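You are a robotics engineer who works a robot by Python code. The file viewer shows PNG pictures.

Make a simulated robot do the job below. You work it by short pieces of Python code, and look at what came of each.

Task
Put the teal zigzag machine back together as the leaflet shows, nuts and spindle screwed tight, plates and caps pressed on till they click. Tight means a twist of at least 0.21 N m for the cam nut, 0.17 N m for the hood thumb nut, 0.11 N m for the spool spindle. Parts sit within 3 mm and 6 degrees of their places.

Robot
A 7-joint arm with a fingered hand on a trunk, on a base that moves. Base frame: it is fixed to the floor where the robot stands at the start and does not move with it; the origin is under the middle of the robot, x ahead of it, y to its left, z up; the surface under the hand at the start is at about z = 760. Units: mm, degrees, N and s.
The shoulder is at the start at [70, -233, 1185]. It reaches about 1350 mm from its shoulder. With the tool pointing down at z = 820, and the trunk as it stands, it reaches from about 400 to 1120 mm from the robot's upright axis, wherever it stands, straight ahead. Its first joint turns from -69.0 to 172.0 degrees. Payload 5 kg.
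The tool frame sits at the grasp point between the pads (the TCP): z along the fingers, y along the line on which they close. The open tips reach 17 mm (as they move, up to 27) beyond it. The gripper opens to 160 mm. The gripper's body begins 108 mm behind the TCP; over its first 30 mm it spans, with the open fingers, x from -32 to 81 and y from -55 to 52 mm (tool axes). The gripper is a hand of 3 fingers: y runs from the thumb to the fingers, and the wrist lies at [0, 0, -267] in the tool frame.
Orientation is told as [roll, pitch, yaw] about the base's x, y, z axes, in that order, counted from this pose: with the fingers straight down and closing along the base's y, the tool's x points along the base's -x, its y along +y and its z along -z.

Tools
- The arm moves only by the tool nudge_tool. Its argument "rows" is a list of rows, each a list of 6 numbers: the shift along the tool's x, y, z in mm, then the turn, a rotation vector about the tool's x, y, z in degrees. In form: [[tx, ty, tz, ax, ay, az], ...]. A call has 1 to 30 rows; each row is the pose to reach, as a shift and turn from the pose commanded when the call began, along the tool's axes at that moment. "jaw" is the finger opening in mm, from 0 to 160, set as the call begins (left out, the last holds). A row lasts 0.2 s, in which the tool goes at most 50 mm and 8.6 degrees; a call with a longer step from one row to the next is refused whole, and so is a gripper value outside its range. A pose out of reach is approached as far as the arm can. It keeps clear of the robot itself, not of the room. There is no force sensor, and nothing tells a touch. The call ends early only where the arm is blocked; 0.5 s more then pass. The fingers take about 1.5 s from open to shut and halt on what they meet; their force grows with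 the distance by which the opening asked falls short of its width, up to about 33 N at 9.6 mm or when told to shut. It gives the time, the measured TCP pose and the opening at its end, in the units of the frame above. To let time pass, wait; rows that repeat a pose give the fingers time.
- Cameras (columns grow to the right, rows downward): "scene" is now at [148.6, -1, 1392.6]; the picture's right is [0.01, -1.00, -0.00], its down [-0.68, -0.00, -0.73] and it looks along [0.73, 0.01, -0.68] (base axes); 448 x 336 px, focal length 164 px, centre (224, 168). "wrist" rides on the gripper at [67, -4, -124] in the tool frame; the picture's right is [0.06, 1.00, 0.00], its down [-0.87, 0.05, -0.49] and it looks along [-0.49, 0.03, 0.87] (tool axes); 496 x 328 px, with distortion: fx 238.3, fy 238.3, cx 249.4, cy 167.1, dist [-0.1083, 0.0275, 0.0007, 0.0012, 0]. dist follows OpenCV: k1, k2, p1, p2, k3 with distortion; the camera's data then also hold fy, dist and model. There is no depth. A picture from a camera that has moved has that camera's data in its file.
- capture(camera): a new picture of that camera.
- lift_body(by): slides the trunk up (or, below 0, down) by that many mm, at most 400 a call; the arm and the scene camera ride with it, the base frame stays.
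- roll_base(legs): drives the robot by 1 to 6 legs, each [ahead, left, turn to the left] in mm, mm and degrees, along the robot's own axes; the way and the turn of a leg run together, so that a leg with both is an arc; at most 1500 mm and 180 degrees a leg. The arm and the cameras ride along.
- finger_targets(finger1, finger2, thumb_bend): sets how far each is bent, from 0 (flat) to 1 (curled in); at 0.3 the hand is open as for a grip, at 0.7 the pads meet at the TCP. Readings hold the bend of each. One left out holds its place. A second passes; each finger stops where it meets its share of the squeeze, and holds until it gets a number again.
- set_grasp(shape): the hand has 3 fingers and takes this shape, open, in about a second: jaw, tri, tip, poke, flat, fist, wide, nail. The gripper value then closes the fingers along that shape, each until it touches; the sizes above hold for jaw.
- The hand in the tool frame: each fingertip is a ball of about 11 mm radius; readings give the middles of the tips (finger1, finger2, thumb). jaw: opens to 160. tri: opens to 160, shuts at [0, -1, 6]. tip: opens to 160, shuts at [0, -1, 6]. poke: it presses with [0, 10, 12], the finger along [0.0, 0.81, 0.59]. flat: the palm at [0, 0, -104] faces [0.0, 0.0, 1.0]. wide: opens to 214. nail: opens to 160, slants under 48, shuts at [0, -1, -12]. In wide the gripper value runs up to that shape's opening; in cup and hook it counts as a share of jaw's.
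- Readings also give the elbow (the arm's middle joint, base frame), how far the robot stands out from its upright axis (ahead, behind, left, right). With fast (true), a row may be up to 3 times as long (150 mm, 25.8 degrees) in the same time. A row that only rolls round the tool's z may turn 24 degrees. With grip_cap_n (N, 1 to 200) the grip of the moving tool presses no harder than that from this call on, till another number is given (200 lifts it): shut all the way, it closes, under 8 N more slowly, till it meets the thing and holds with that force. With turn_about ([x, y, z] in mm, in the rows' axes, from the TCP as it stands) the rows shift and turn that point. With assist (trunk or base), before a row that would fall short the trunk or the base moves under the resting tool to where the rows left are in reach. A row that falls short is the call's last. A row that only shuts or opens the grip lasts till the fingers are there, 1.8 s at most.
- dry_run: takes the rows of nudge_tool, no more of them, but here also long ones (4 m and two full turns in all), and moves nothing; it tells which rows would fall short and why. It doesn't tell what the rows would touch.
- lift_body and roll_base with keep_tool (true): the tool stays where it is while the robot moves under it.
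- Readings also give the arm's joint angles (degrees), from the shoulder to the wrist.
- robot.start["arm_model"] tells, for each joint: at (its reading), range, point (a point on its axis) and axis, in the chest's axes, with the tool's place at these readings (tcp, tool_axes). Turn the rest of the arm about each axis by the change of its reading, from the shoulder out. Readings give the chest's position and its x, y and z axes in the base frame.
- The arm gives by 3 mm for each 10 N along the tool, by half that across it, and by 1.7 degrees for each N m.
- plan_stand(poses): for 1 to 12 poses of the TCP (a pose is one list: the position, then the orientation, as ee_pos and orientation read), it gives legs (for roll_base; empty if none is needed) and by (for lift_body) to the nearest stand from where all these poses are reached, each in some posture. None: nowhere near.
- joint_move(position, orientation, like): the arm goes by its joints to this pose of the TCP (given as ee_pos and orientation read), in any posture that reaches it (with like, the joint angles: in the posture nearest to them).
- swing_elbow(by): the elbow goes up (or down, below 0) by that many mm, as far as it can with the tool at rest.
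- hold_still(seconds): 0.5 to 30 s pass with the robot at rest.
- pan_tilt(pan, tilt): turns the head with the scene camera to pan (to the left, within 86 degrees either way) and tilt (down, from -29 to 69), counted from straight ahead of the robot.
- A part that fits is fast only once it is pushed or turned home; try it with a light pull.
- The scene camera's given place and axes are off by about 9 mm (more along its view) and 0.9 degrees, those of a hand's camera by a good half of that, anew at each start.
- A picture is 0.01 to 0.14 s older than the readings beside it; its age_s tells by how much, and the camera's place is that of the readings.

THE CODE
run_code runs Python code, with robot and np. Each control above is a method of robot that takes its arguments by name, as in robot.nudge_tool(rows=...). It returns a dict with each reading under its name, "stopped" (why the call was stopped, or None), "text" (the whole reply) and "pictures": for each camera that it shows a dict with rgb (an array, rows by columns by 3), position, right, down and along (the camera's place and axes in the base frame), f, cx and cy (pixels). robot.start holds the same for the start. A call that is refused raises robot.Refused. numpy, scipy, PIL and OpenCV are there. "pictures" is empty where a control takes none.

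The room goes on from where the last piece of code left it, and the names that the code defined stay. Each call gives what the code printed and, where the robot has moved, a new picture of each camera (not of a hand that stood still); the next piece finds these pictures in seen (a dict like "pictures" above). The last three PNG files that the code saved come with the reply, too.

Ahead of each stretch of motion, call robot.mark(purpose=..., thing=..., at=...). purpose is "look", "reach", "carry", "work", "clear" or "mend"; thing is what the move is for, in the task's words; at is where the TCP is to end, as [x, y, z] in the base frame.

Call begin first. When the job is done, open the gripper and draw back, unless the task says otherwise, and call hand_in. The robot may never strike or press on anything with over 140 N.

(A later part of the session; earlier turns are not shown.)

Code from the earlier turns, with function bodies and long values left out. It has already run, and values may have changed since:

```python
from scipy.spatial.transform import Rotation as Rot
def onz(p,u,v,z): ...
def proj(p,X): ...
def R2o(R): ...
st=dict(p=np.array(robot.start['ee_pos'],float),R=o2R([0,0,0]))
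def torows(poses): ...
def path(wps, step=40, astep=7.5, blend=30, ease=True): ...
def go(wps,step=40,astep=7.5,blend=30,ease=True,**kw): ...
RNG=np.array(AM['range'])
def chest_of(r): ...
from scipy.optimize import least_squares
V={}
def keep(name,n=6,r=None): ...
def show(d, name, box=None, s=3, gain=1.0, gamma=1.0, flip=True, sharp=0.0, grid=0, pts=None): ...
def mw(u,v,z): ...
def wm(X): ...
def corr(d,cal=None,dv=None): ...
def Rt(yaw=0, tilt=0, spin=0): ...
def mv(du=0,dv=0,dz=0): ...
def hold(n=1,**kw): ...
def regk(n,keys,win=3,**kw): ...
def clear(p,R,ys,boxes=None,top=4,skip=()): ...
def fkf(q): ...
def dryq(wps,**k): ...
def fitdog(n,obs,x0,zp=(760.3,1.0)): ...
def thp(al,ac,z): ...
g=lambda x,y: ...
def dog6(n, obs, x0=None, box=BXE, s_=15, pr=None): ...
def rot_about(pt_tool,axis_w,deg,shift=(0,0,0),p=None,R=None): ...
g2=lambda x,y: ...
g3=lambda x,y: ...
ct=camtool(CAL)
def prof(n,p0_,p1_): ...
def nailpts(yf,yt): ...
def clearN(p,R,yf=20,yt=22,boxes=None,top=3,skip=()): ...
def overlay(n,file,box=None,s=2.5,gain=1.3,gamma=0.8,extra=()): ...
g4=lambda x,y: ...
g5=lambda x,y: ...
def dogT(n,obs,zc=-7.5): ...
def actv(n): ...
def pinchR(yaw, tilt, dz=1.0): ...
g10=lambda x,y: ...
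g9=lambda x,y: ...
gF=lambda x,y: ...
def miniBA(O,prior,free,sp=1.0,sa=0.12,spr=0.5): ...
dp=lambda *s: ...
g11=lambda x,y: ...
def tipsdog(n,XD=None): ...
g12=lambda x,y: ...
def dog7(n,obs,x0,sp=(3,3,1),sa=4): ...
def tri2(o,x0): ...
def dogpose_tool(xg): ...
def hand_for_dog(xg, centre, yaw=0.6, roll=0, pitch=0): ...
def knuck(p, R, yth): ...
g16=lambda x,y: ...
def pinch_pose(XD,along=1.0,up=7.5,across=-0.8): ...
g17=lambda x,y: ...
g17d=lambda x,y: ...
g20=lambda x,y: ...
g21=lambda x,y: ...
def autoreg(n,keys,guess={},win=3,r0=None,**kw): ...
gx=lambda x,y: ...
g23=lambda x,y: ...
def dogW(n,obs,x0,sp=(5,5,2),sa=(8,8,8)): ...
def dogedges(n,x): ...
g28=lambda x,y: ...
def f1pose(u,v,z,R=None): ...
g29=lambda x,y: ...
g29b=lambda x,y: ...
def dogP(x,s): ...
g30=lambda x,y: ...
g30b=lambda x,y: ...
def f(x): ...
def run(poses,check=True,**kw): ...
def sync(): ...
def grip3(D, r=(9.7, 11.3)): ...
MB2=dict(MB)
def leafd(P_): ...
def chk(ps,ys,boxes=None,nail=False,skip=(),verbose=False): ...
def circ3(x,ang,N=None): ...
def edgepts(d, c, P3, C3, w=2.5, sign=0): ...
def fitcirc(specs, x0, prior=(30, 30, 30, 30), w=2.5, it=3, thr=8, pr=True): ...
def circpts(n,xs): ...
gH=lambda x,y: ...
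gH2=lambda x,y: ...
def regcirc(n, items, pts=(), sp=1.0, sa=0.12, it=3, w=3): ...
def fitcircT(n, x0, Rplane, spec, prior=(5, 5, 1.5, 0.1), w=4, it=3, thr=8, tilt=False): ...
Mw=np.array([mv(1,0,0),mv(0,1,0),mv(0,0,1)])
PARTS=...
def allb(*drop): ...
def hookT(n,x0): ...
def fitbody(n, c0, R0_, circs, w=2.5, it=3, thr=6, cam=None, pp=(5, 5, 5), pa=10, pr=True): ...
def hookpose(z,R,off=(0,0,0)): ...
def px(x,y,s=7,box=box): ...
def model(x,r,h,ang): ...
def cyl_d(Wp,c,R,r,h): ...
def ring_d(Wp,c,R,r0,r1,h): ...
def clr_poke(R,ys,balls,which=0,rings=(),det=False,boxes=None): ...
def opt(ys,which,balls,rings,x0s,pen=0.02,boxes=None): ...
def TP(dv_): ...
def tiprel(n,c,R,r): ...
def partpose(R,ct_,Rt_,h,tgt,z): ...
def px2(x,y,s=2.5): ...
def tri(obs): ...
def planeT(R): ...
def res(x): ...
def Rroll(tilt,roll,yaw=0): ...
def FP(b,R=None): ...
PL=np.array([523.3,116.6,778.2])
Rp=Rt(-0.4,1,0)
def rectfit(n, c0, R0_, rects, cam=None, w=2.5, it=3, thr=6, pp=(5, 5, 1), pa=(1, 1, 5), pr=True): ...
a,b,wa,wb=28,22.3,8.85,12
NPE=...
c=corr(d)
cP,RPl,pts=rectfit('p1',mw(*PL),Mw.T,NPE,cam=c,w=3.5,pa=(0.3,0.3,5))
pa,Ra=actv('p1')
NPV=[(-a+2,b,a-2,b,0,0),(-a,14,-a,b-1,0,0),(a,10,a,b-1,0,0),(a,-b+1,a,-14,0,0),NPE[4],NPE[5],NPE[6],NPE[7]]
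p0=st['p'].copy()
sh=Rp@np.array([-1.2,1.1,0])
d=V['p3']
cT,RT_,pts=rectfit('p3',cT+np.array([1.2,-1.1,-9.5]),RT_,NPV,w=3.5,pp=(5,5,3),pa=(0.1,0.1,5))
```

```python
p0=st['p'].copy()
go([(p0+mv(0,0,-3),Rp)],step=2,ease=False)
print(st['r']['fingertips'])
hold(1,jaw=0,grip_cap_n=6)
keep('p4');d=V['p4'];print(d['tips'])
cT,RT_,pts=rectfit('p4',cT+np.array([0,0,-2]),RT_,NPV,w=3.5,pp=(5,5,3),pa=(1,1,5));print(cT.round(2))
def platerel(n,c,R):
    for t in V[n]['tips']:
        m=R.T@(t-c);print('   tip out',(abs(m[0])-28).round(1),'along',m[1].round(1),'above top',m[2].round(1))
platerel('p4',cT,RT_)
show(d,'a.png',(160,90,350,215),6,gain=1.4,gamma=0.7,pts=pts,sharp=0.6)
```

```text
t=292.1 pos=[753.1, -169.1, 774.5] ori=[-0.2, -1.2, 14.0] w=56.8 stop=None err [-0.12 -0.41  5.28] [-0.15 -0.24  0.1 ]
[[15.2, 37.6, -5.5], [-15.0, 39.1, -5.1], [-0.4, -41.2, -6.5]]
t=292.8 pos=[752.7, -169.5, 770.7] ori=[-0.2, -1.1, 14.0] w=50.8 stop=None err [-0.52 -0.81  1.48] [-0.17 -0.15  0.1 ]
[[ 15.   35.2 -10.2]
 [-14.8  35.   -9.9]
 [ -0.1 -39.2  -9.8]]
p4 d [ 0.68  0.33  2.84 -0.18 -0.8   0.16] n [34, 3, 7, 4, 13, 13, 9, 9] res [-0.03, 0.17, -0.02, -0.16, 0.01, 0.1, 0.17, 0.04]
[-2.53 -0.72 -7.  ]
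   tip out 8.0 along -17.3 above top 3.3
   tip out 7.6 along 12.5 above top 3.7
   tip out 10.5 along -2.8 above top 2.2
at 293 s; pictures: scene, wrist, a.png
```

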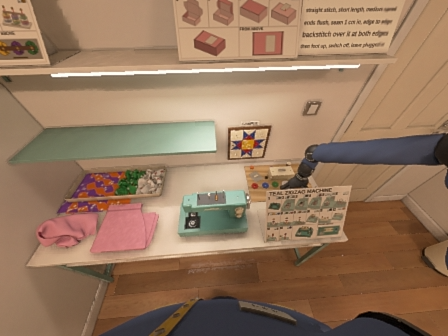

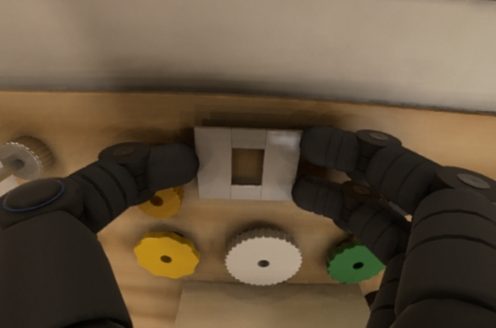

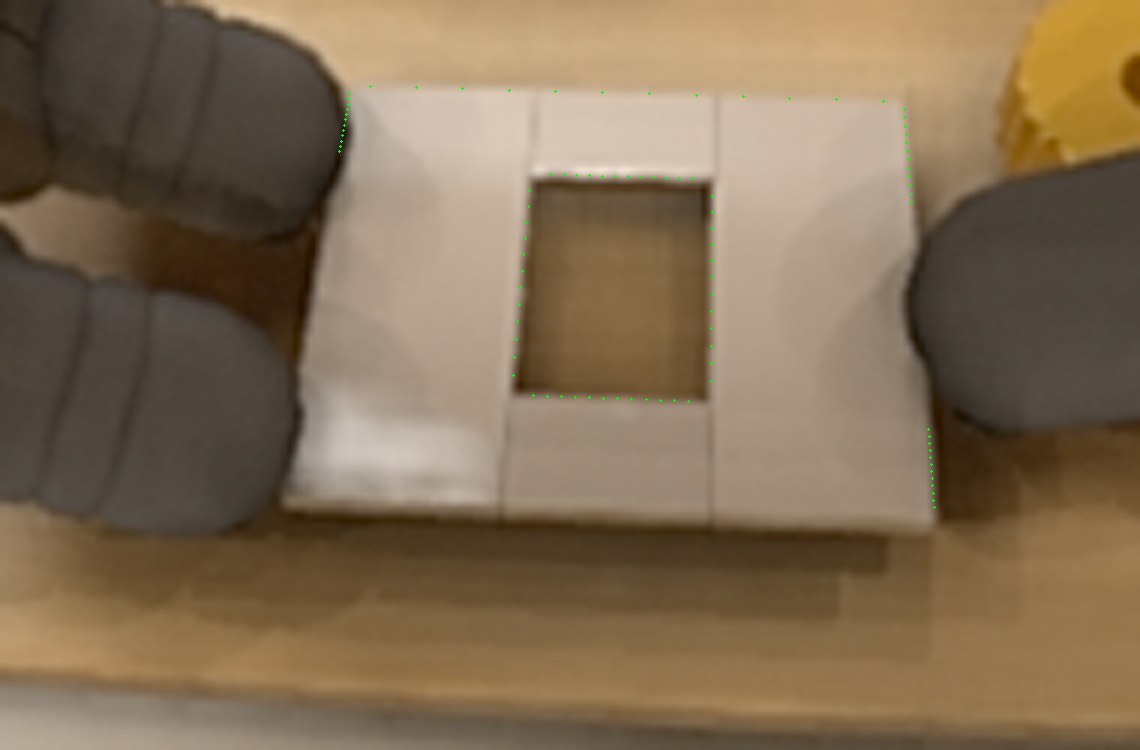

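```python
p0=st['p'].copy()
go([(p0+mv(0,0,-3),Rp)],step=2,ease=False)
keep('p5');cT,RT_,pts=rectfit('p5',cT+np.array([0,0,-1]),RT_,NPV,w=3.5,pp=(5,5,3),pa=(1,1,5));print(cT.round(2));platerel('p5',cT,RT_)
robot.mark(purpose='carry',thing='needle plate',at=list(mw(-20,-100,824)))
p0=st['p'].copy()
run([(p0+mv(0,0,z),Rp) for z in (3,6,9)])
keep('p6');d=V['p6'];print(d['tips'])
cT,RT_,pts=rectfit('p6',cT,RT_,NPV,w=4.5,pp=(5,5,3),pa=(3,3,5));print(cT.round(2));platerel('p6',cT,RT_)
show(d,'a.png',(160,90,350,215),6,gain=1.4,gamma=0.7,pts=pts,sharp=0.6)
```

```text
t=293.6 pos=[753.2, -169.2, 770.6] ori=[-0.5, -1.2, 14.0] w=49.3 stop=None err [-0.02 -0.51  4.38] [-0.44 -0.31  0.09]
p5 d [ 0.32 -0.08 -0.01 -0.1   0.52  0.19] n [34, 1, 7, 4, 13, 13, 9, 9] res [-0.04, 0.29, 0.04, 0.06, -0.08, -0.09, 0.21, 0.04]
[-2.45 -1.04 -8.  ]
   tip out 8.6 along -16.8 above top 3.2
   tip out 6.4 along 12.4 above top 4.1
   tip out 10.2 along -3.5 above top 3.0
t=294.6 pos=[752.9, -169.1, 775.7] ori=[0.0, -1.2, 14.0] w=49.3 stop=None err [-0.32 -0.41  0.48] [ 0.05 -0.19  0.1 ]
[[ 14.7  34.2 -11.9]
 [-14.9  33.9 -10.5]
 [  0.1 -36.  -10.3]]
p6 d [ -2.92   2.02  -6.15   4.25 -11.95  -3.3 ] n [34, 4, 7, 0, 12, 9, 9, 9] res [-0.04, 0.73, 0.18, None, -0.49, -0.47, 0.16, 0.0]
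[-4.29  1.87 -1.79]
   tip out 0.5 along -19.6 above top 17.6
   tip out 2.0 along 9.9 above top 14.8
   tip out 11.0 along -2.5 above top 0.5
at 295 s; pictures: scene, wrist, a.png
```

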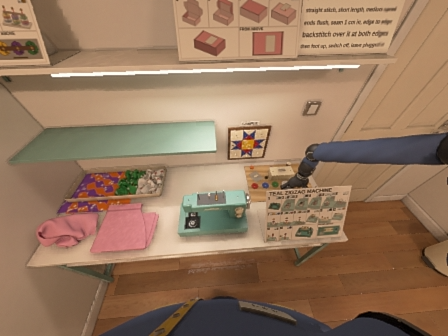

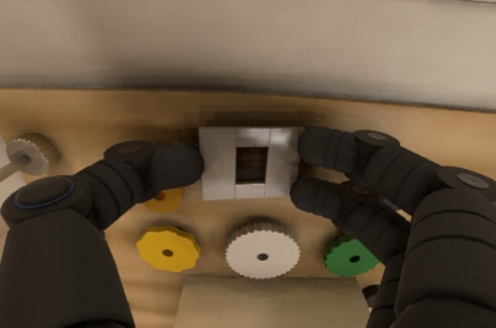

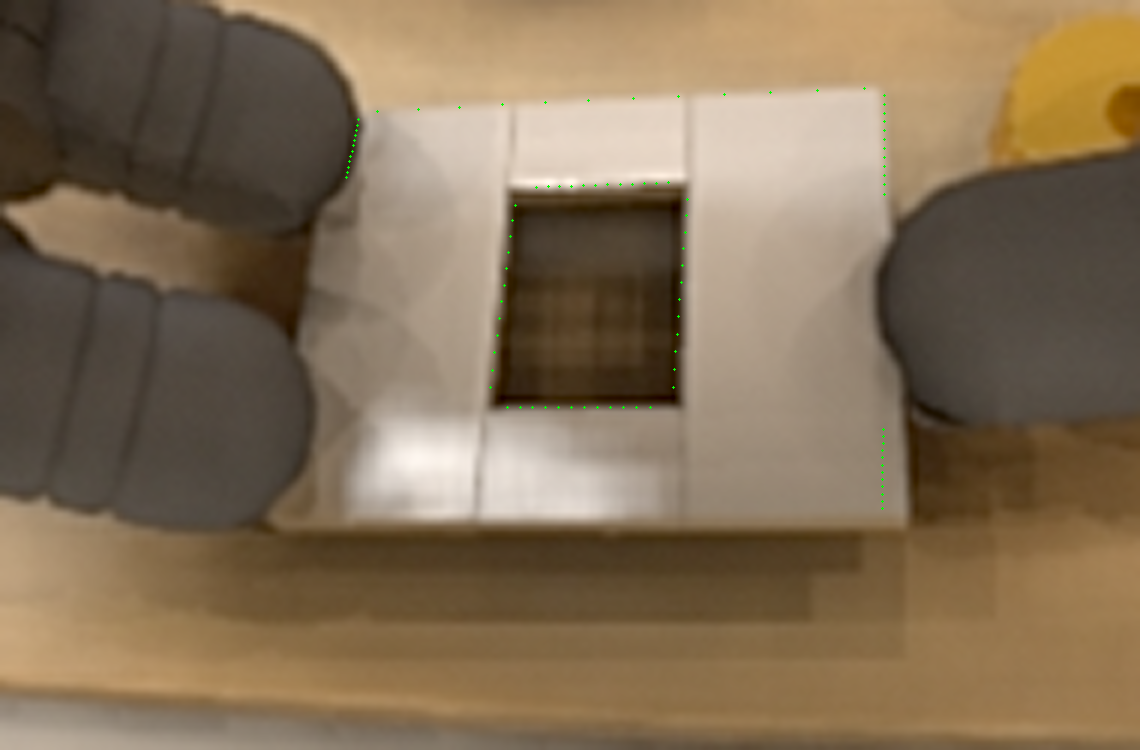

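```python
bx=(160,90,350,215)
def pnp(n,obs,c0,R0_,cam=None,pp=20,pa=30):
    cam=cam or ct;X=np.array([o[0] for o in obs],float);uv=np.array([o[1] for o in obs])
    f=lambda y:np.r_[((proj(cam,c0+y[:3]+X@(R0_@Rot.from_rotvec(y[3:],degrees=True).as_matrix()).T)-uv)/0.4).ravel(),y[:3]/pp,y[3:]/pa]
    s=least_squares(f,np.zeros(6),loss='soft_l1');print(n,s.x.round(2),'res',(s.fun[:-6]*0.4).round(1));return c0+s.x[:3],R0_@Rot.from_rotvec(s.x[3:],degrees=True).as_matrix()
obs=[((a,b,0),px(881,89,6,bx)),((a,-b,0),px(909,519,6,bx)),((-a,-b,0),px(268,521,6,bx)),((-wa,wb,0),px(512,190,6,bx)),((wa,wb,0),px(688,184,6,bx)),((wa,-wb,0),px(681,406,6,bx)),((-wa,-wb,0),px(492,405,6,bx)),((-wa,b,0),px(514,104,6,bx)),((wa,b,0),px(690,96,6,bx)),((-wa,-b,0),px(477,520,6,bx))]
cT,RT_=pnp('p6',obs,np.array([-2.5,0,-5]),Rp.T@Mw.T)
NPV2=[(-a+4,b,a-2,b,0,0),(a,12,a,b-1,0,0),(a,-b+1,a,-14,0,0),NPE[4],NPE[5],NPE[6],NPE[7],(-a+2,-b,a-2,-b,0,-1)]
cT,RT_,pts=rectfit('p6',cT,RT_,NPV2,w=2,pp=(5,5,3),pa=(3,3,5));print(cT.round(2));platerel('p6',cT,RT_)
p_,R_=V['p6']['meas']
for q in [(-a,-b),(-a,b),(a,-b),(a,b)]: print(q,wm(p_+R_@(cT+RT_@np.array([*q,0]))).round(1))
show(V['p6'],'a.png',bx,6,gain=1.4,gamma=0.7,pts=pts,sharp=0.6)
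```

```text
p6 [ 0.54  1.58 -0.68  1.29 -7.52  0.08] res [-0.2 -0.   0.1  0.3 -0.1  0.3  0.6  0.2  0.   0.3 -0.4 -0.5  0.7 -1.1 -0.4 -0.1  0.1 -0.1 -0.1  0. ]
p6 d [-0.11 -0.01 -0.24  1.2   0.12 -0.08] n [33, 6, 4, 13, 13, 9, 9, 34] res [0.0, 0.28, -0.34, 0.14, 0.06, -0.0, 0.98, -0.46]
[-1.95  1.65 -5.43]
   tip out 3.6 along -16.1 above top 11.0
   tip out 3.2 along 13.4 above top 8.8
   tip out 9.9 along -2.3 above top 0.0
(-28, -22.3) [492.8  94.7 776.5]
(-28, 22.3) [492.5 139.2 778.6]
(28, -22.3) [548.3  94.6 783.7]
(28, 22.3) [548.  139.2 785.8]
at 295 s; pictures: a.png
```

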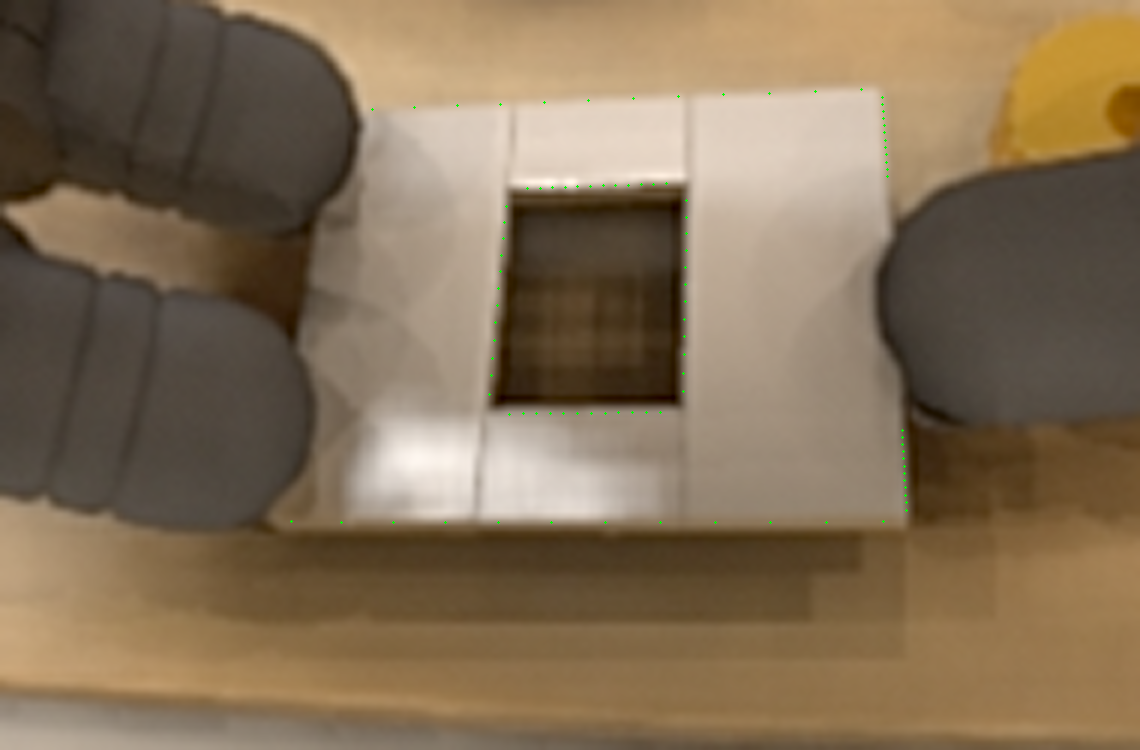

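```python
show(V['p6'],'b.png',(275,120,335,215),11,gain=2.6,gamma=0.7,sharp=0.6)
p0=st['p'].copy()
run([(p0+mv(0,0,z),Rp) for z in (2,4,6)],jaw=45)
keep('p7');d=V['p7'];print(d['tips'])
cT7,RT7,pts=rectfit('p7',cT,RT_,NPV2,w=4,pp=(5,5,3),pa=(3,5,5));print(cT7.round(2));platerel('p7',cT7,RT7)
show(d,'a.png',bx,6,gain=1.4,gamma=0.7,pts=pts,sharp=0.6)
```

```text
t=295.8 pos=[751.9, -168.0, 782.7] ori=[0.0, -1.2, 14.0] w=49.3 stop=None err [-1.32  0.69  1.48] [ 0.05 -0.19  0.1 ]
[[ 14.7  34.2 -11.9]
 [-14.9  33.9 -10.5]
 [  0.7 -36.2 -11.2]]
p7 d [-0.02  0.12 -0.06 -0.08 -0.83  0.2 ] n [33, 6, 4, 13, 13, 9, 8, 33] res [0.02, 0.17, -0.24, 0.27, 0.08, -0.05, 1.23, -0.28]
[-2.07  1.67 -5.38]
   tip out 3.4 along -16.1 above top 11.5
   tip out 3.0 along 13.4 above top 9.3
   tip out 10.3 along -3.2 above top 0.4
at 296 s; pictures: scene, wrist, b.png, a.png
```

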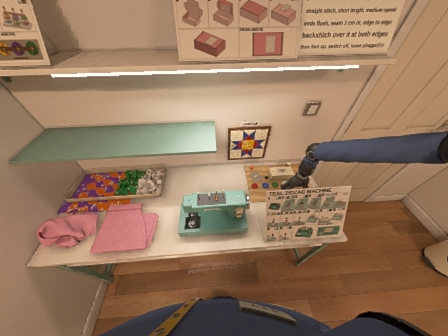

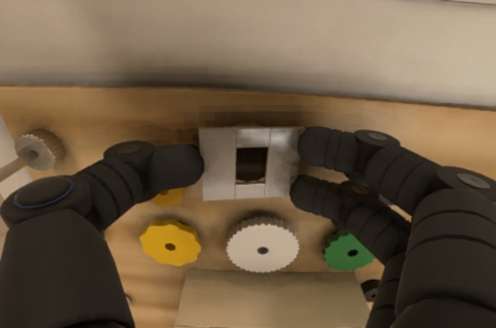

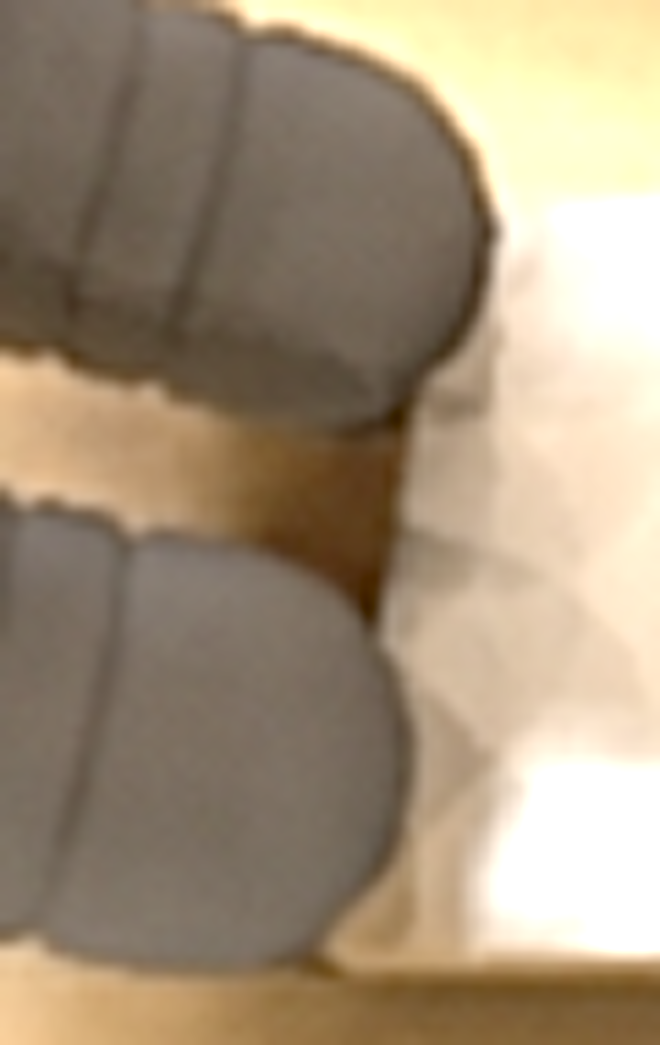

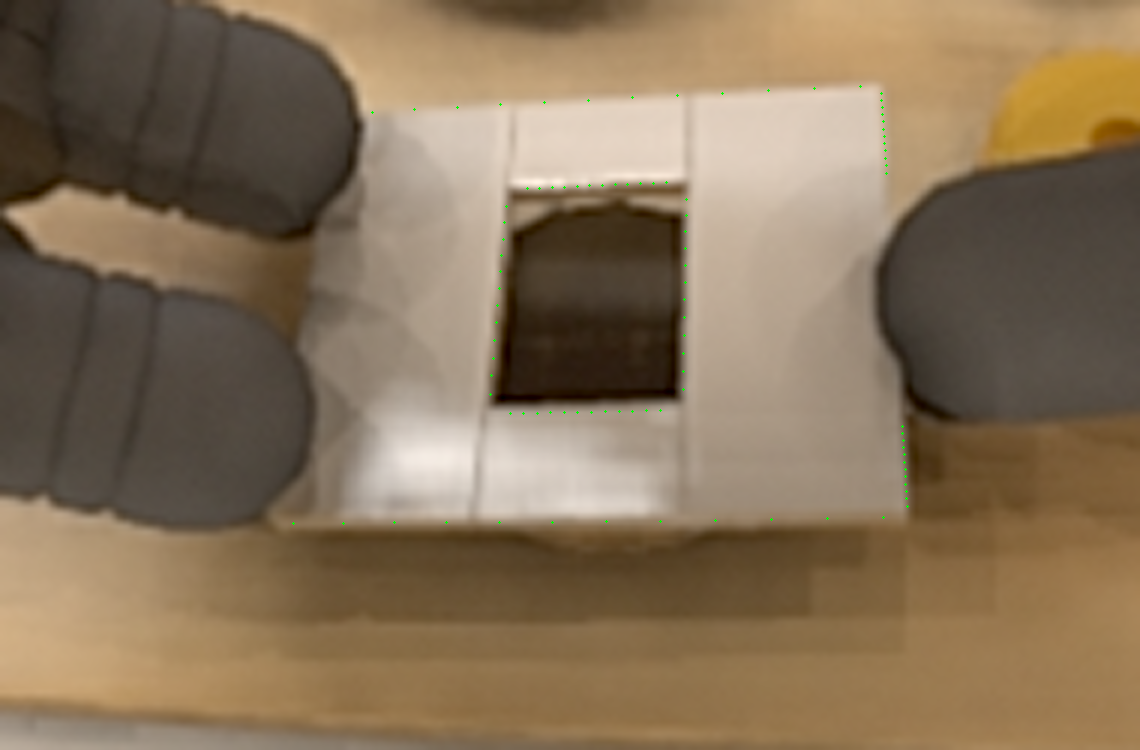

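```python
PARTS['plate']=((503,97,766),(544,137,776))
cT,RT_=cT7,RT7
Rd=Rt(-0.0,2.5,0)
print('plate axes at Rd',(Mw@Rd@RT_).round(3))
pd_=mw(-20,-99.3,826.5)-Rd@cT;print(wm(pd_))
W1=[(st['p']+mv(-5,3,35),Rp),(mw(470,125,865),Rp),(mw(320,135,960),Rp),(mw(200,60,1015),Rd),(mw(170,-95,1012),Rd),(mw(20,-115,910),Rd),(pd_+mv(0,-3,40),Rd),(pd_+mv(0,0,16),Rd)]
PS=path(W1,step=30);chk(PS,(35,35,37),boxes=allb('plate'),nail=True)
run(PS[:4])
keep('p8');d=V['p8'];print(d['tips'])
c8,R8,pts=rectfit('p8',cT,RT_,NPV2,w=3,pp=(5,5,3),pa=(3,5,5));platerel('p8',c8,R8)
show(d,'a.png',bx,6,gain=1.4,gamma=0.7,pts=pts,sharp=0.6)
```

```text
plate axes at Rd [[ 0.99 -0.01 -0.14]
 [ 0.01  1.   -0.07]
 [ 0.14  0.07  0.99]]
[ -18.33 -101.13  821.04]
30 rows [(15.4, 'bedR', 'th0', 29), (18.4, 'bedF', 'f20', 29), (20.2, 'brass', 'th0', 0), (20.4, 'ledF', 'f20', 29), (20.4, 'ledR', 'f20', 29), (26.1, 'leaflet', 'th1', 17), (31.6, 'board', 'th0', 0)]
t=297.1 pos=[748.2, -114.1, 865.4] ori=[-0.1, -1.3, 14.0] w=48.3 stop=None err [-0.69 -0.19  0.74] [-0.02 -0.32  0.1 ]
[[ 14.4  34.9 -12.7]
 [-14.9  33.9 -10.5]
 [  0.6 -36.6 -10.6]]
p8 d [ 0.66  0.75 -1.26 -1.03  0.68 -0.24] n [33, 6, 4, 12, 12, 9, 9, 13] res [-0.01, -0.19, -0.12, 0.05, 0.18, 0.09, 0.04, -0.04]
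   tip out 4.8 along -16.9 above top 13.0
   tip out 3.9 along 12.3 above top 10.4
   tip out 9.9 along -3.7 above top 1.4
at 297 s; pictures: scene, wrist, a.png
```

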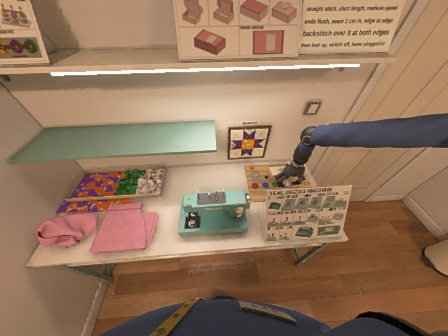

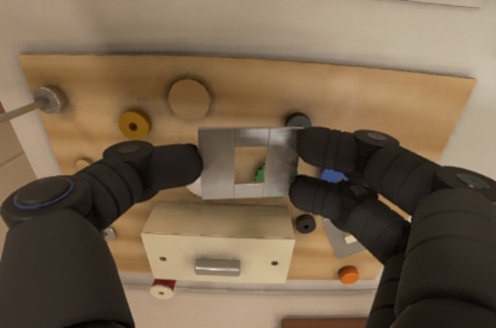

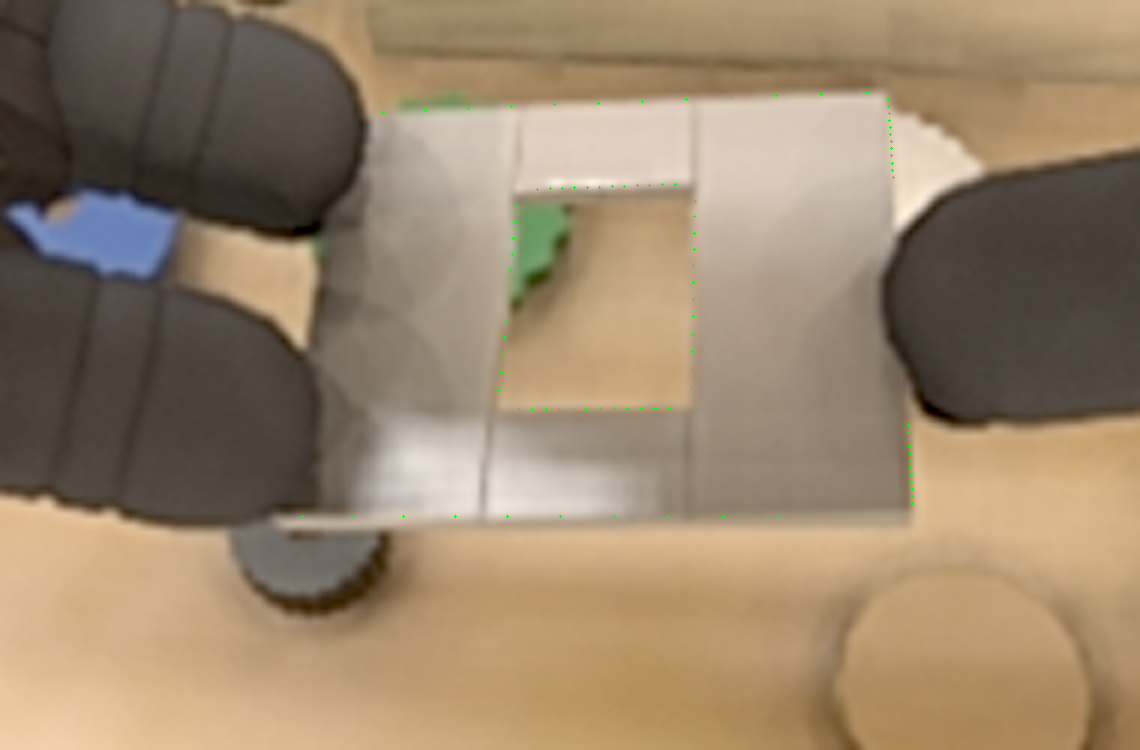

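```python
run(PS[4:])
keep('p9');d=V['p9'];print(d['tips'])
c9,R9,pts=rectfit('p9',c8,R8,NPV2,w=3,pp=(5,5,3),pa=(3,5,5));platerel('p9',c9,R9)
show(d,'a.png',bx,6,gain=1.4,gamma=0.7,pts=pts,sharp=0.6);overlay('p9','b.png')
```

```text
t=302.7 pos=[411.4, 303.1, 837.6] ori=[-0.1, -2.3, 14.3] w=48.3 stop=None err [1.48 1.99 0.56] [-0.15  0.17 -0.  ]
[[ 14.4  34.9 -12.7]
 [-14.9  33.9 -10.5]
 [  0.6 -36.6 -10.6]]
p9 d [ 0.01 -0.72  1.26 -1.4   0.52  0.47] n [32, 6, 4, 13, 13, 9, 9, 34] res [0.04, -0.0, 0.18, -0.01, -0.14, -0.37, 0.28, -0.15]
   tip out 5.0 along -16.2 above top 11.0
   tip out 3.9 along 13.1 above top 9.2
   tip out 9.9 along -3.3 above top 0.4
at 303 s; pictures: scene, wrist, a.png, b.png
```

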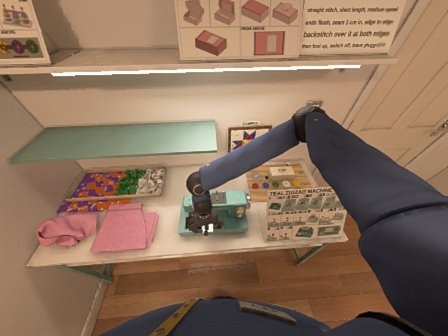

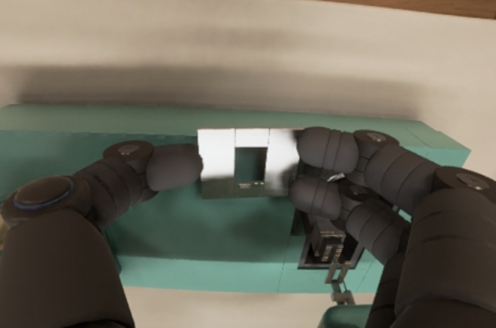

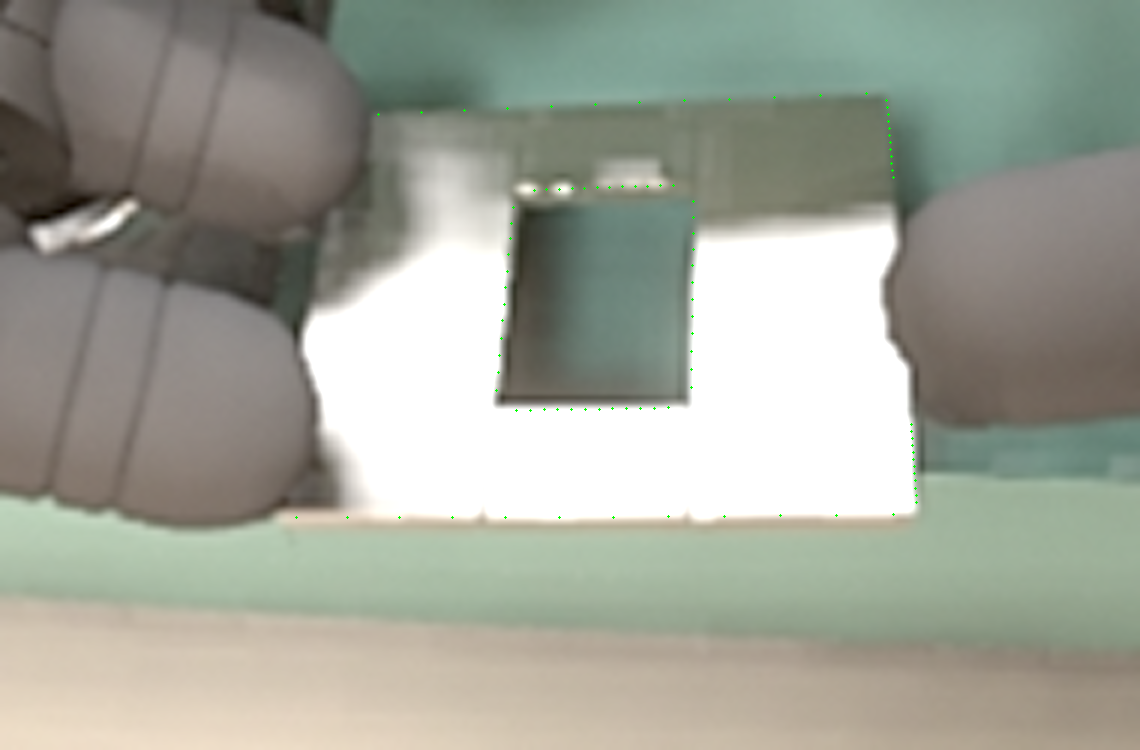

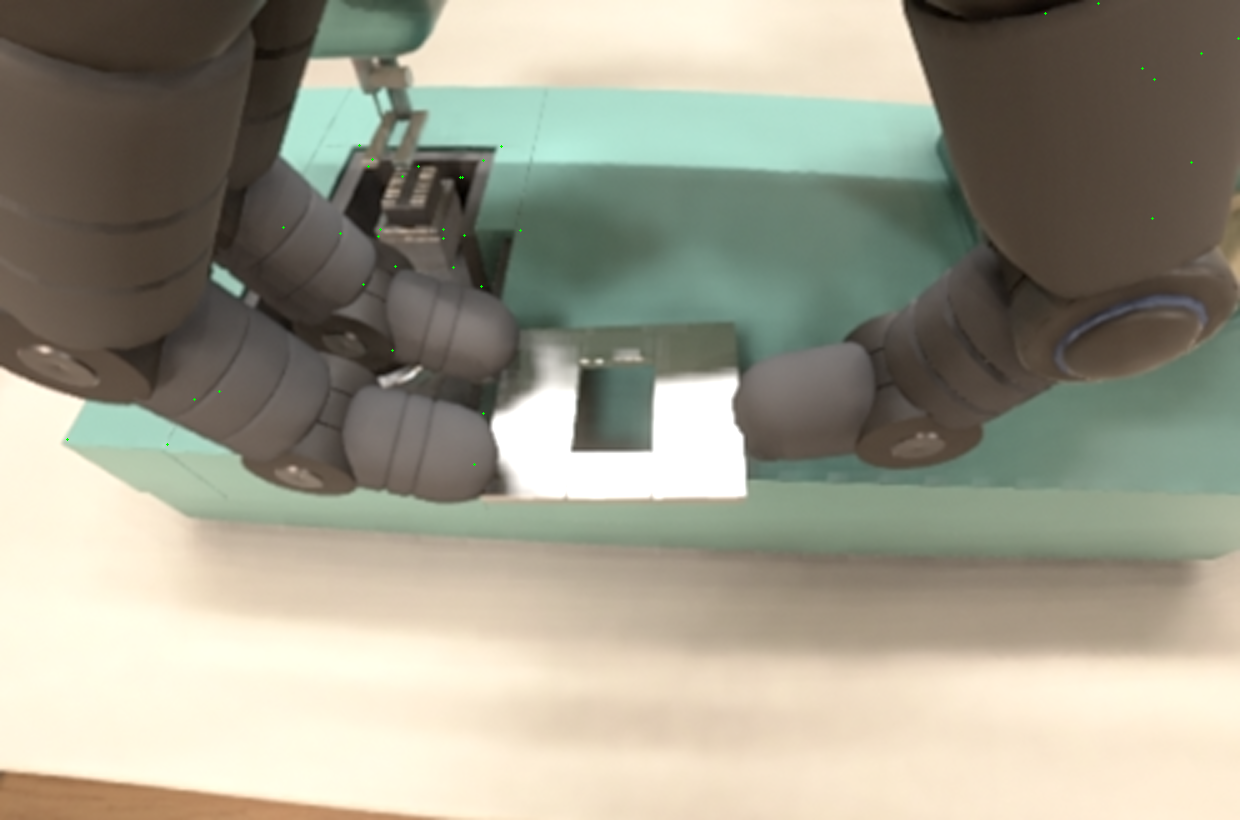

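```python
regk('p9',['bedFL','nBR','wBR','nBL'],win=2)
d=V['p9'];pa,Ra=actv('p9');print('act',wm(pa).round(2),'cmd',wm(st['p']).round(2),'meas',wm(d['meas'][0]).round(2))
c=corr(d);print([wm(onz(c,*px2(*q),821.9)).round(1) for q in [(780,478),(900,482),(1100,488),(1230,492),(200,450)]])
for q in [(-a,-b),(-a,b),(a,-b),(a,b)]: print(q,wm(pa+Ra@(c9+R9@np.array([*q,0]))).round(1))
```

```text
p9 dv [ 1.24 -0.84 -0.25 -0.01  0.03 -0.13] res [ 0.1  0.4  0.2  0.1 -0.5 -0.3 -0.1 -0.2]
act [ -19.13 -100.09  837.86] cmd [ -18.33 -101.13  837.04] meas [-19.89 -99.2  837.6 ]
[array([  22. , -104.3,  821.9]), array([  53. , -104.1,  821.9]), array([ 108.4, -103.8,  821.9]), array([ 146.7, -103.7,  821.9]), array([-130.2, -105.6,  821.9])]
(-28, -22.3) [ -47.6 -120.7  839.5]
(-28, 22.3) [-48.2 -76.1 840.4]
(28, -22.3) [   7.9 -120.2  846.5]
(28, 22.3) [  7.4 -75.6 847.4]
at 303 s; pictures: none, as the robot has not moved
```

```python
def pinchR2(yaw,tilt,F1,TH,dz=0.0):
    def f(x):
        R=Rt(x[0],tilt,x[1]);dd=R@(TH-F1);return [dd@mv(-np.sin(np.radians(yaw)),np.cos(np.radians(yaw)),0),dd[2]-dz]
    s=least_squares(f,[yaw,-10]);return Rt(s.x[0],tilt,s.x[1])
F1p=np.array([15,35.8,6.]);THp=np.array([0,-38.5,5.]);MP=(F1p+THp)/2
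for t1,t2 in ((45,40),(50,43),(55,45)):
    R1=pinchR2(0.6,t1,F1p,THp);R2=pinchR2(0.6,t2,F1p,THp)
    pA=mw(-19,-117,823.1)-R1@MP;pB=mw(-99.2,-15,834)-R2@MP
    print(t1,t2,'grip',clear(pA,R1,(40,40,-42),boxes=MB2,top=3),'place',clear(pB,R2,(36,36,-38.5),boxes=MB2,top=5))
    W=[(st['p']+mv(0,-15,15),Rd),(pA+mv(0,-15,20),R1),(pA,R1)]
    print('  ',dryq(W),'|',dryq(W+[(pA+mv(0,0,25),R1),(pB+mv(0,-50,10),R2),(pB,R2)]))
print(st['r']['joint angles'])
```

```text
45 40 grip [(-0.8, 'bedR', 'th0'), (1.0, 'bedF', 'f10'), (14.9, 'ledF', 'f20')] place [(-0.2, 'bedNR', 'th0'), (0.7, 'bedR', 'th0'), (1.7, 'bedNL', 'f10'), (2.3, 'bedL', 'f10'), (3.3, 'ledR', 'th0')]
    row 7, 8 (row 7: joint 2, 3, 5 at its end (1 is at the shoulder); short by 4.0 mm and 7.0 degrees; another postu |  row 7, 8, 9 (row 7: joint 2, 5 at its end (1 is at the shoulder); short by 2.0 mm and 5.0 degrees; another postu
50 43 grip [(-0.9, 'bedR', 'th0'), (1.1, 'bedF', 'f10'), (15.8, 'ledF', 'f10')] place [(-0.2, 'bedNR', 'th0'), (0.7, 'bedR', 'th0'), (1.7, 'bedNL', 'f10'), (2.3, 'bedL', 'f10'), (3.3, 'ledR', 'th0')]
    row 7, 8, 9 (row 7: joint 2, 3, 5 at its end (1 is at the shoulder); short by 3.0 mm and 6.0 degrees; another po |  row 7, 8, 9, 10 (row 7: joint 2, 3, 5 at its end (1 is at the shoulder); short by 4.0 mm and 8.0 degrees; anothe
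55 45 grip [(-1.0, 'bedR', 'th0'), (1.1, 'bedF', 'f10'), (15.8, 'ledF', 'f10')] place [(-0.2, 'bedNR', 'th0'), (0.7, 'bedR', 'th0'), (1.7, 'bedNL', 'f10'), (2.3, 'bedL', 'f10'), (3.3, 'ledR', 'th0')]
    row 7, 8, 9, 10 (row 7: joint 2, 3, 5 at its end (1 is at the shoulder); short by 3.0 mm and 4.0 degrees; anothe |  row 7, 8, 9, 10, 11, 12 (row 7: joint 2, 3, 5 at its end (1 is at the shoulder); short by 3.0 mm and 7.0 degrees
[80.9, 7.6, -118.0, 113.2, -66.8, -22.0, 99.7]
at 303 s; pictures: scene, wrist
```

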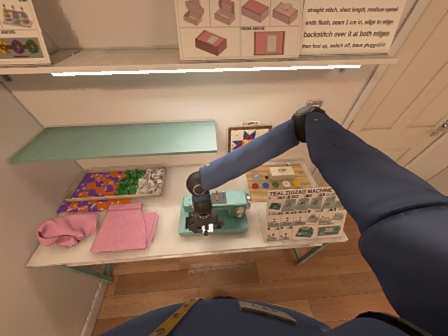

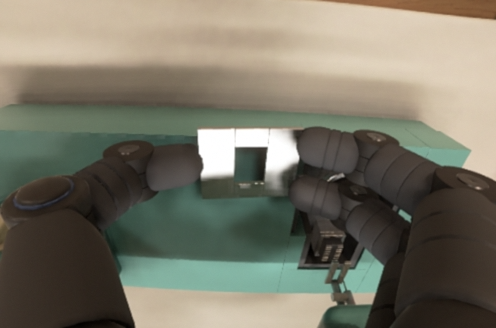

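```python
R1=pinchR2(0.6,50,F1p,THp);R2=pinchR2(0.6,42,F1p,THp)
pA=mw(-19,-117,823.1)-R1@MP;pB=mw(-99.2,-15,834)-R2@MP
print(robot.dry_run(rows=torows(path([(st['p']+mv(0,-15,15),Rd),(pA+mv(0,-15,20),R1),(pA,R1)])))['text'])
print(robot.plan_stand(poses=[list(pA)+list(R2o(R1)),list(pB)+list(R2o(R2))]))
```

```text
would fall short: row 7, 8, 9 (row 7: joint 2, 3, 5 at its end (1 is at the shoulder); short by 3.0 mm and 6.0 degrees; another posture of the arm reaches the last pose; with assist the robot looks for a place from which the rows are in reach)
fingertips at the last pose, as now bent (base frame): [[371.0, 329.0, 834.0], [392.0, 329.0, 856.0], [392.0, 260.0, 833.0]]
{'stopped': None, 'text': 'legs: []\nby: 0.0', 'legs': [], 'by': 0.0, 'pictures': {}}
at 303 s; pictures: scene, wrist
```

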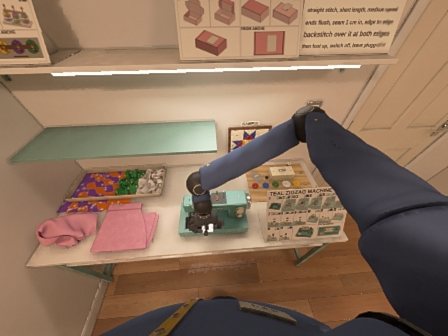

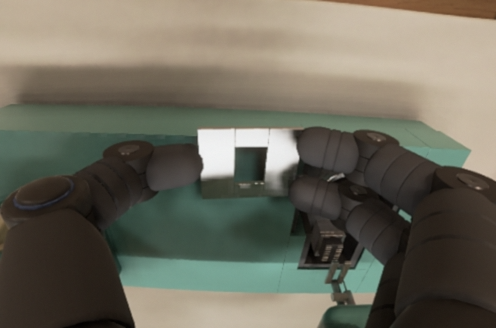

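```python
C0,Rc0=chest_of(st['r']);qn=np.array(st['r']['joint angles'])
mid=RNG.mean(1);hw=(RNG[:,1]-RNG[:,0])/2
def track(poses,chests,q):
    out=[]
    for (p,R),ch in zip(poses,chests):
        C,Rc=ch;pl=Rc.T@(p-C);Rl=Rc.T@R;qp=q.copy()
        def f(q):
            a_,b_,el=fkf(q);E=b_@Rl.T
            return np.r_[a_-pl,100*np.array([E[2,1]-E[1,2],E[0,2]-E[2,0],E[1,0]-E[0,1]]),0.5*((q-mid)/hw)**5,0.01*(q-qp)]
        s=least_squares(f,np.clip(q,RNG[:,0]+.5,RNG[:,1]-.5),bounds=(RNG[:,0],RNG[:,1]),max_nfev=30);q=s.x
        out.append((np.linalg.norm(s.fun[:6]),np.minimum(q-RNG[:,0],RNG[:,1]-q).min(),q.copy(),C+Rc@fkf(q)[2]))
    return out
ps=path([(st['p']+mv(0,-15,15),Rd),(pA+mv(0,-15,20),R1),(pA,R1),(pB+mv(0,-50,10),R2),(pB,R2)])
for back,right,down in [(0,0,0),(0,0,100),(0,0,200),(0,0,300),(0,0,400),(100,0,0),(200,0,0),(300,0,0),(150,0,150),(250,0,200),(0,150,0),(0,-150,0),(0,-300,0)]:
    sh=Rc0@np.array([-back,-right,0])+np.array([0,0,-down])
    pre=[(st['p'],st['R'])]*4;chs=[(C0+sh*t,Rc0) for t in (.25,.5,.75,1)]+[(C0+sh,Rc0)]*len(ps)
    o=track(pre+ps,chs,qn)
    print((back,right,down),'err %.1f'%max(q[0] for q in o),'margin %.0f'%min(q[1] for q in o),o[-7][2].round(),wm(o[-7][3]).round(),o[-1][2].round())
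```

```text
(0, 0, 0) err 38.1 margin 0 [  86.  -23. -145.  123.  -84.  -56.  168.] [  69.  -23. 1408.] [  83.  -15. -133.  108.  -78.  -55.  142.]
(0, 0, 100) err 42.0 margin 0 [  98.  -23. -137.  133.  -84.  -48.  171.] [  66.  -22. 1416.] [  96.  -19. -131.  117.  -79.  -46.  150.]
(0, 0, 200) err 39.0 margin 0 [ 110.  -23. -127.  141.  -84.  -38.  172.] [  60.  -44. 1426.] [ 109.  -19. -126.  124.  -76.  -37.  152.]
(0, 0, 300) err 31.6 margin 0 [ 125.  -23. -117.  144.  -80.  -25.  172.] [  53. -102. 1448.] [ 121.  -16. -120.  129.  -72.  -28.  151.]
(0, 0, 400) err 33.0 margin 0 [ 158.  -23. -116.  144.  -47.  -11.  163.] [  36. -326. 1539.] [ 133.  -12. -114.  131.  -68.  -18.  147.]
(100, 0, 0) err 8.0 margin 0 [  85.  -12. -140.  116.  -82.  -61.  151.] [ 161.  -96. 1398.] [  78.   -1. -121.  100.  -67.  -59.  111.]
(200, 0, 0) err 0.0 margin 18 [  75.   11. -119.  109.  -65.  -68.  102.] [ 365. -216. 1315.] [  69.    8. -107.   92.  -53.  -61.   77.]
(300, 0, 0) err 0.0 margin 20 [  75.   15. -116.  101.  -46.  -61.   77.] [ 399. -324. 1322.] [  68.    8. -103.   81.  -43.  -55.   60.]
(150, 0, 150) err 0.0 margin 3 [ 103.   -9. -133.  126.  -75.  -49.  145.] [ 186. -144. 1424.] [  96.   -3. -123.  107.  -68.  -44.  118.]
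(250, 0, 200) err 0.0 margin 12 [ 102.    5. -124.  119.  -68.  -46.  120.] [ 312. -243. 1377.] [  96.    3. -116.   99.  -63.  -40.  101.]
(0, 150, 0) err 41.2 margin 0 [  81.  -23. -132.  110.  -84.  -53.  151.] [ 212.  -43. 1372.] [  76.  -21. -123.   91.  -81.  -53.  131.]
(0, -150, 0) err 28.1 margin 0 [  82.    0. -147.  132.  -84.  -75.  156.] [ 145.   17. 1363.] [ 48.  30. -94. 121. -47. -85.  59.]
(0, -300, 0) err 0.0 margin 8 [  26.   57. -103.  135.   65.  -58.  -50.] [ 432. -415. 1173.] [ 16.  45. -73. 127.  36. -69. -39.]
at 303 s; pictures: none, as the robot has not moved
```

```python
p0=st['p'].copy()
run([(p0+mv(0,-1.0,-5),Rd),(p0+mv(0,-1.6,-10.5),Rd),(p0+mv(0,-1.6,-14),Rd)])
keep('p10');d=V['p10'];regk('p10',['bedFL','nBR','wBR'],win=2);pa,Ra=actv('p10');print('act',wm(pa).round(2),'cmd',wm(st['p']).round(2),'meas',wm(d['meas'][0]).round(2))
c9,R9,pts=rectfit('p10',c9,R9,NPV2,w=3,pp=(5,5,1),pa=(3,5,5))
for q in [(-a,-b),(-a,b),(a,-b),(a,b)]: print(q,wm(pa+Ra@(c9+R9@np.array([*q,0]))).round(1))
c=corr(d);show(d,'a.png',None,2.5,gain=1.3,gamma=0.8,pts=np.vstack([pts]+[proj(c,mw(u,-105.5+(u+130)*0.0075,821.9)) for u in range(-170,180,10)]))
```

```text
t=304.4 pos=[408.7, 302.4, 822.7] ori=[-0.1, -2.3, 14.3] w=48.5 stop=None err [ 0.33  1.68 -0.34] [-0.15  0.17 -0.  ]
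p10 dv [-0.2  -0.93  0.01  0.03  0.08 -0.08] res [ 0.2  0.3  0.1  0.  -0.6 -0.5]
act [ -18.61 -102.2   823.23] cmd [ -18.33 -102.73  823.04] meas [ -19.88 -101.99  822.7 ]
p10 d [-0.03 -0.03  0.33 -0.21 -0.36 -0.26] n [30, 3, 4, 13, 13, 9, 9, 30] res [-0.03, 0.18, 0.13, -0.09, -0.21, 0.33, 0.27, -0.12]
(-28, -22.3) [ -47.3 -122.7  825.1]
(-28, 22.3) [-47.6 -78.1 825.8]
(28, -22.3) [   8.2 -122.5  832.4]
(28, 22.3) [  7.9 -77.9 833.2]
at 304 s; pictures: scene, wrist, a.png
```

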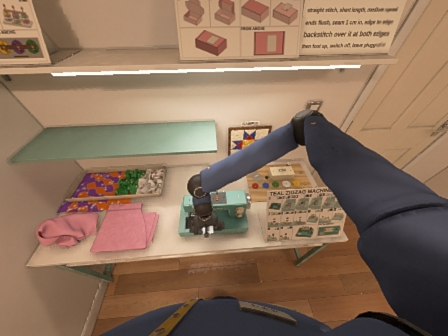

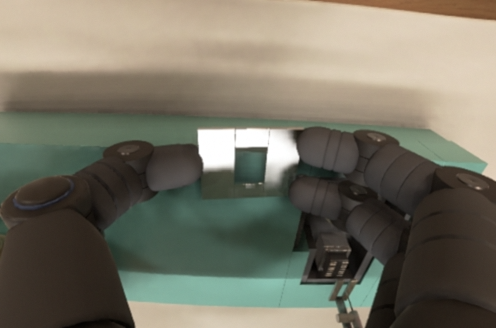

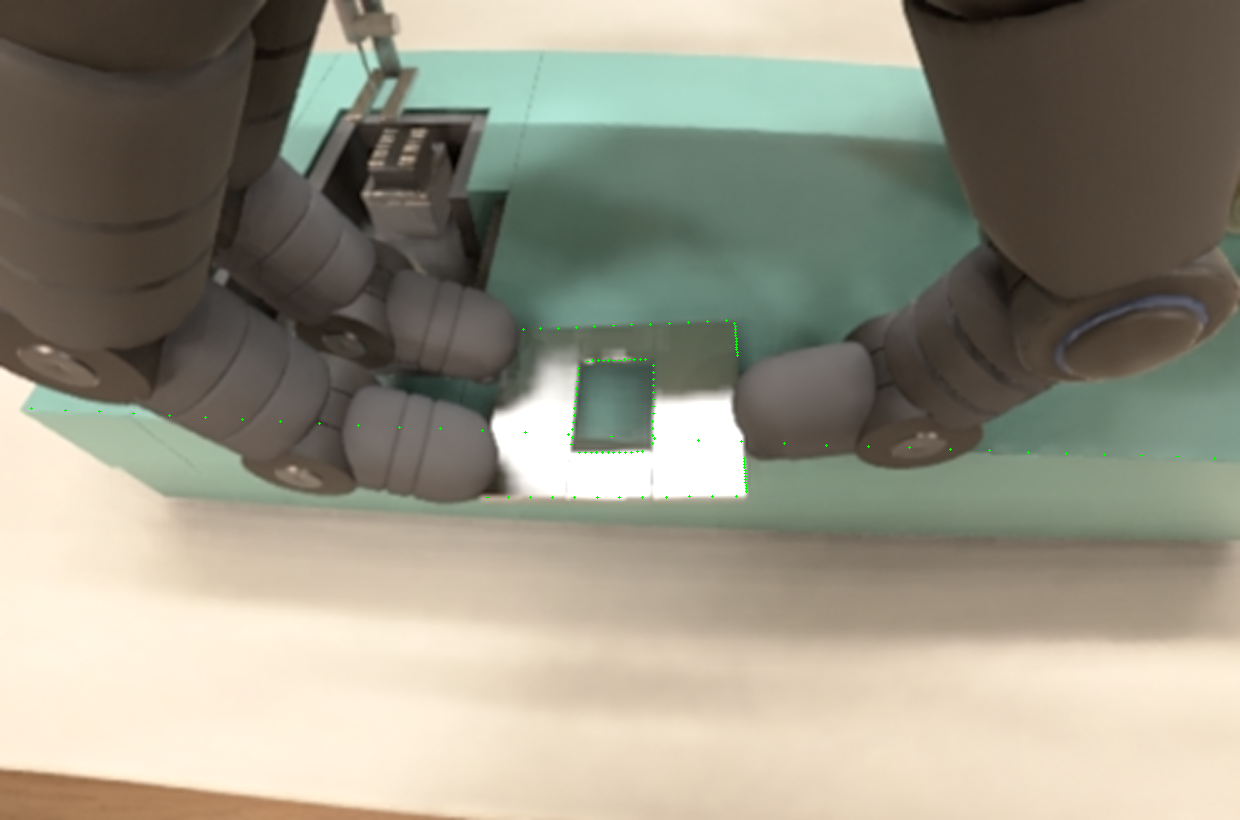

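```python
p0=st['p']+mv(0,0.9,-0.7)
run([(p0,Rd)])
run([(p0+mv(0,0,z),Rd) for z in (2.5,5,7)],jaw=59)
keep('p11');d=V['p11'];print(d['tips'])
show(d,'a.png',bx,6,gain=1.2,gamma=0.8)
```

```text
t=304.6 pos=[408.7, 302.4, 822.7] ori=[-0.2, -2.3, 14.3] w=48.5 stop=None err [-0.54  1.46  0.36] [-0.24  0.14 -0.01]
t=305.7 pos=[407.1, 301.8, 829.8] ori=[-0.3, -2.3, 14.5] w=56.7 stop=None err [-2.14  0.86  0.46] [-0.34  0.12  0.19]
[[ 14.7  39.1  -2.4]
 [-14.3  38.9  -2.4]
 [  0.2 -39.7  -5.4]]
at 306 s; pictures: scene, wrist, a.png
```

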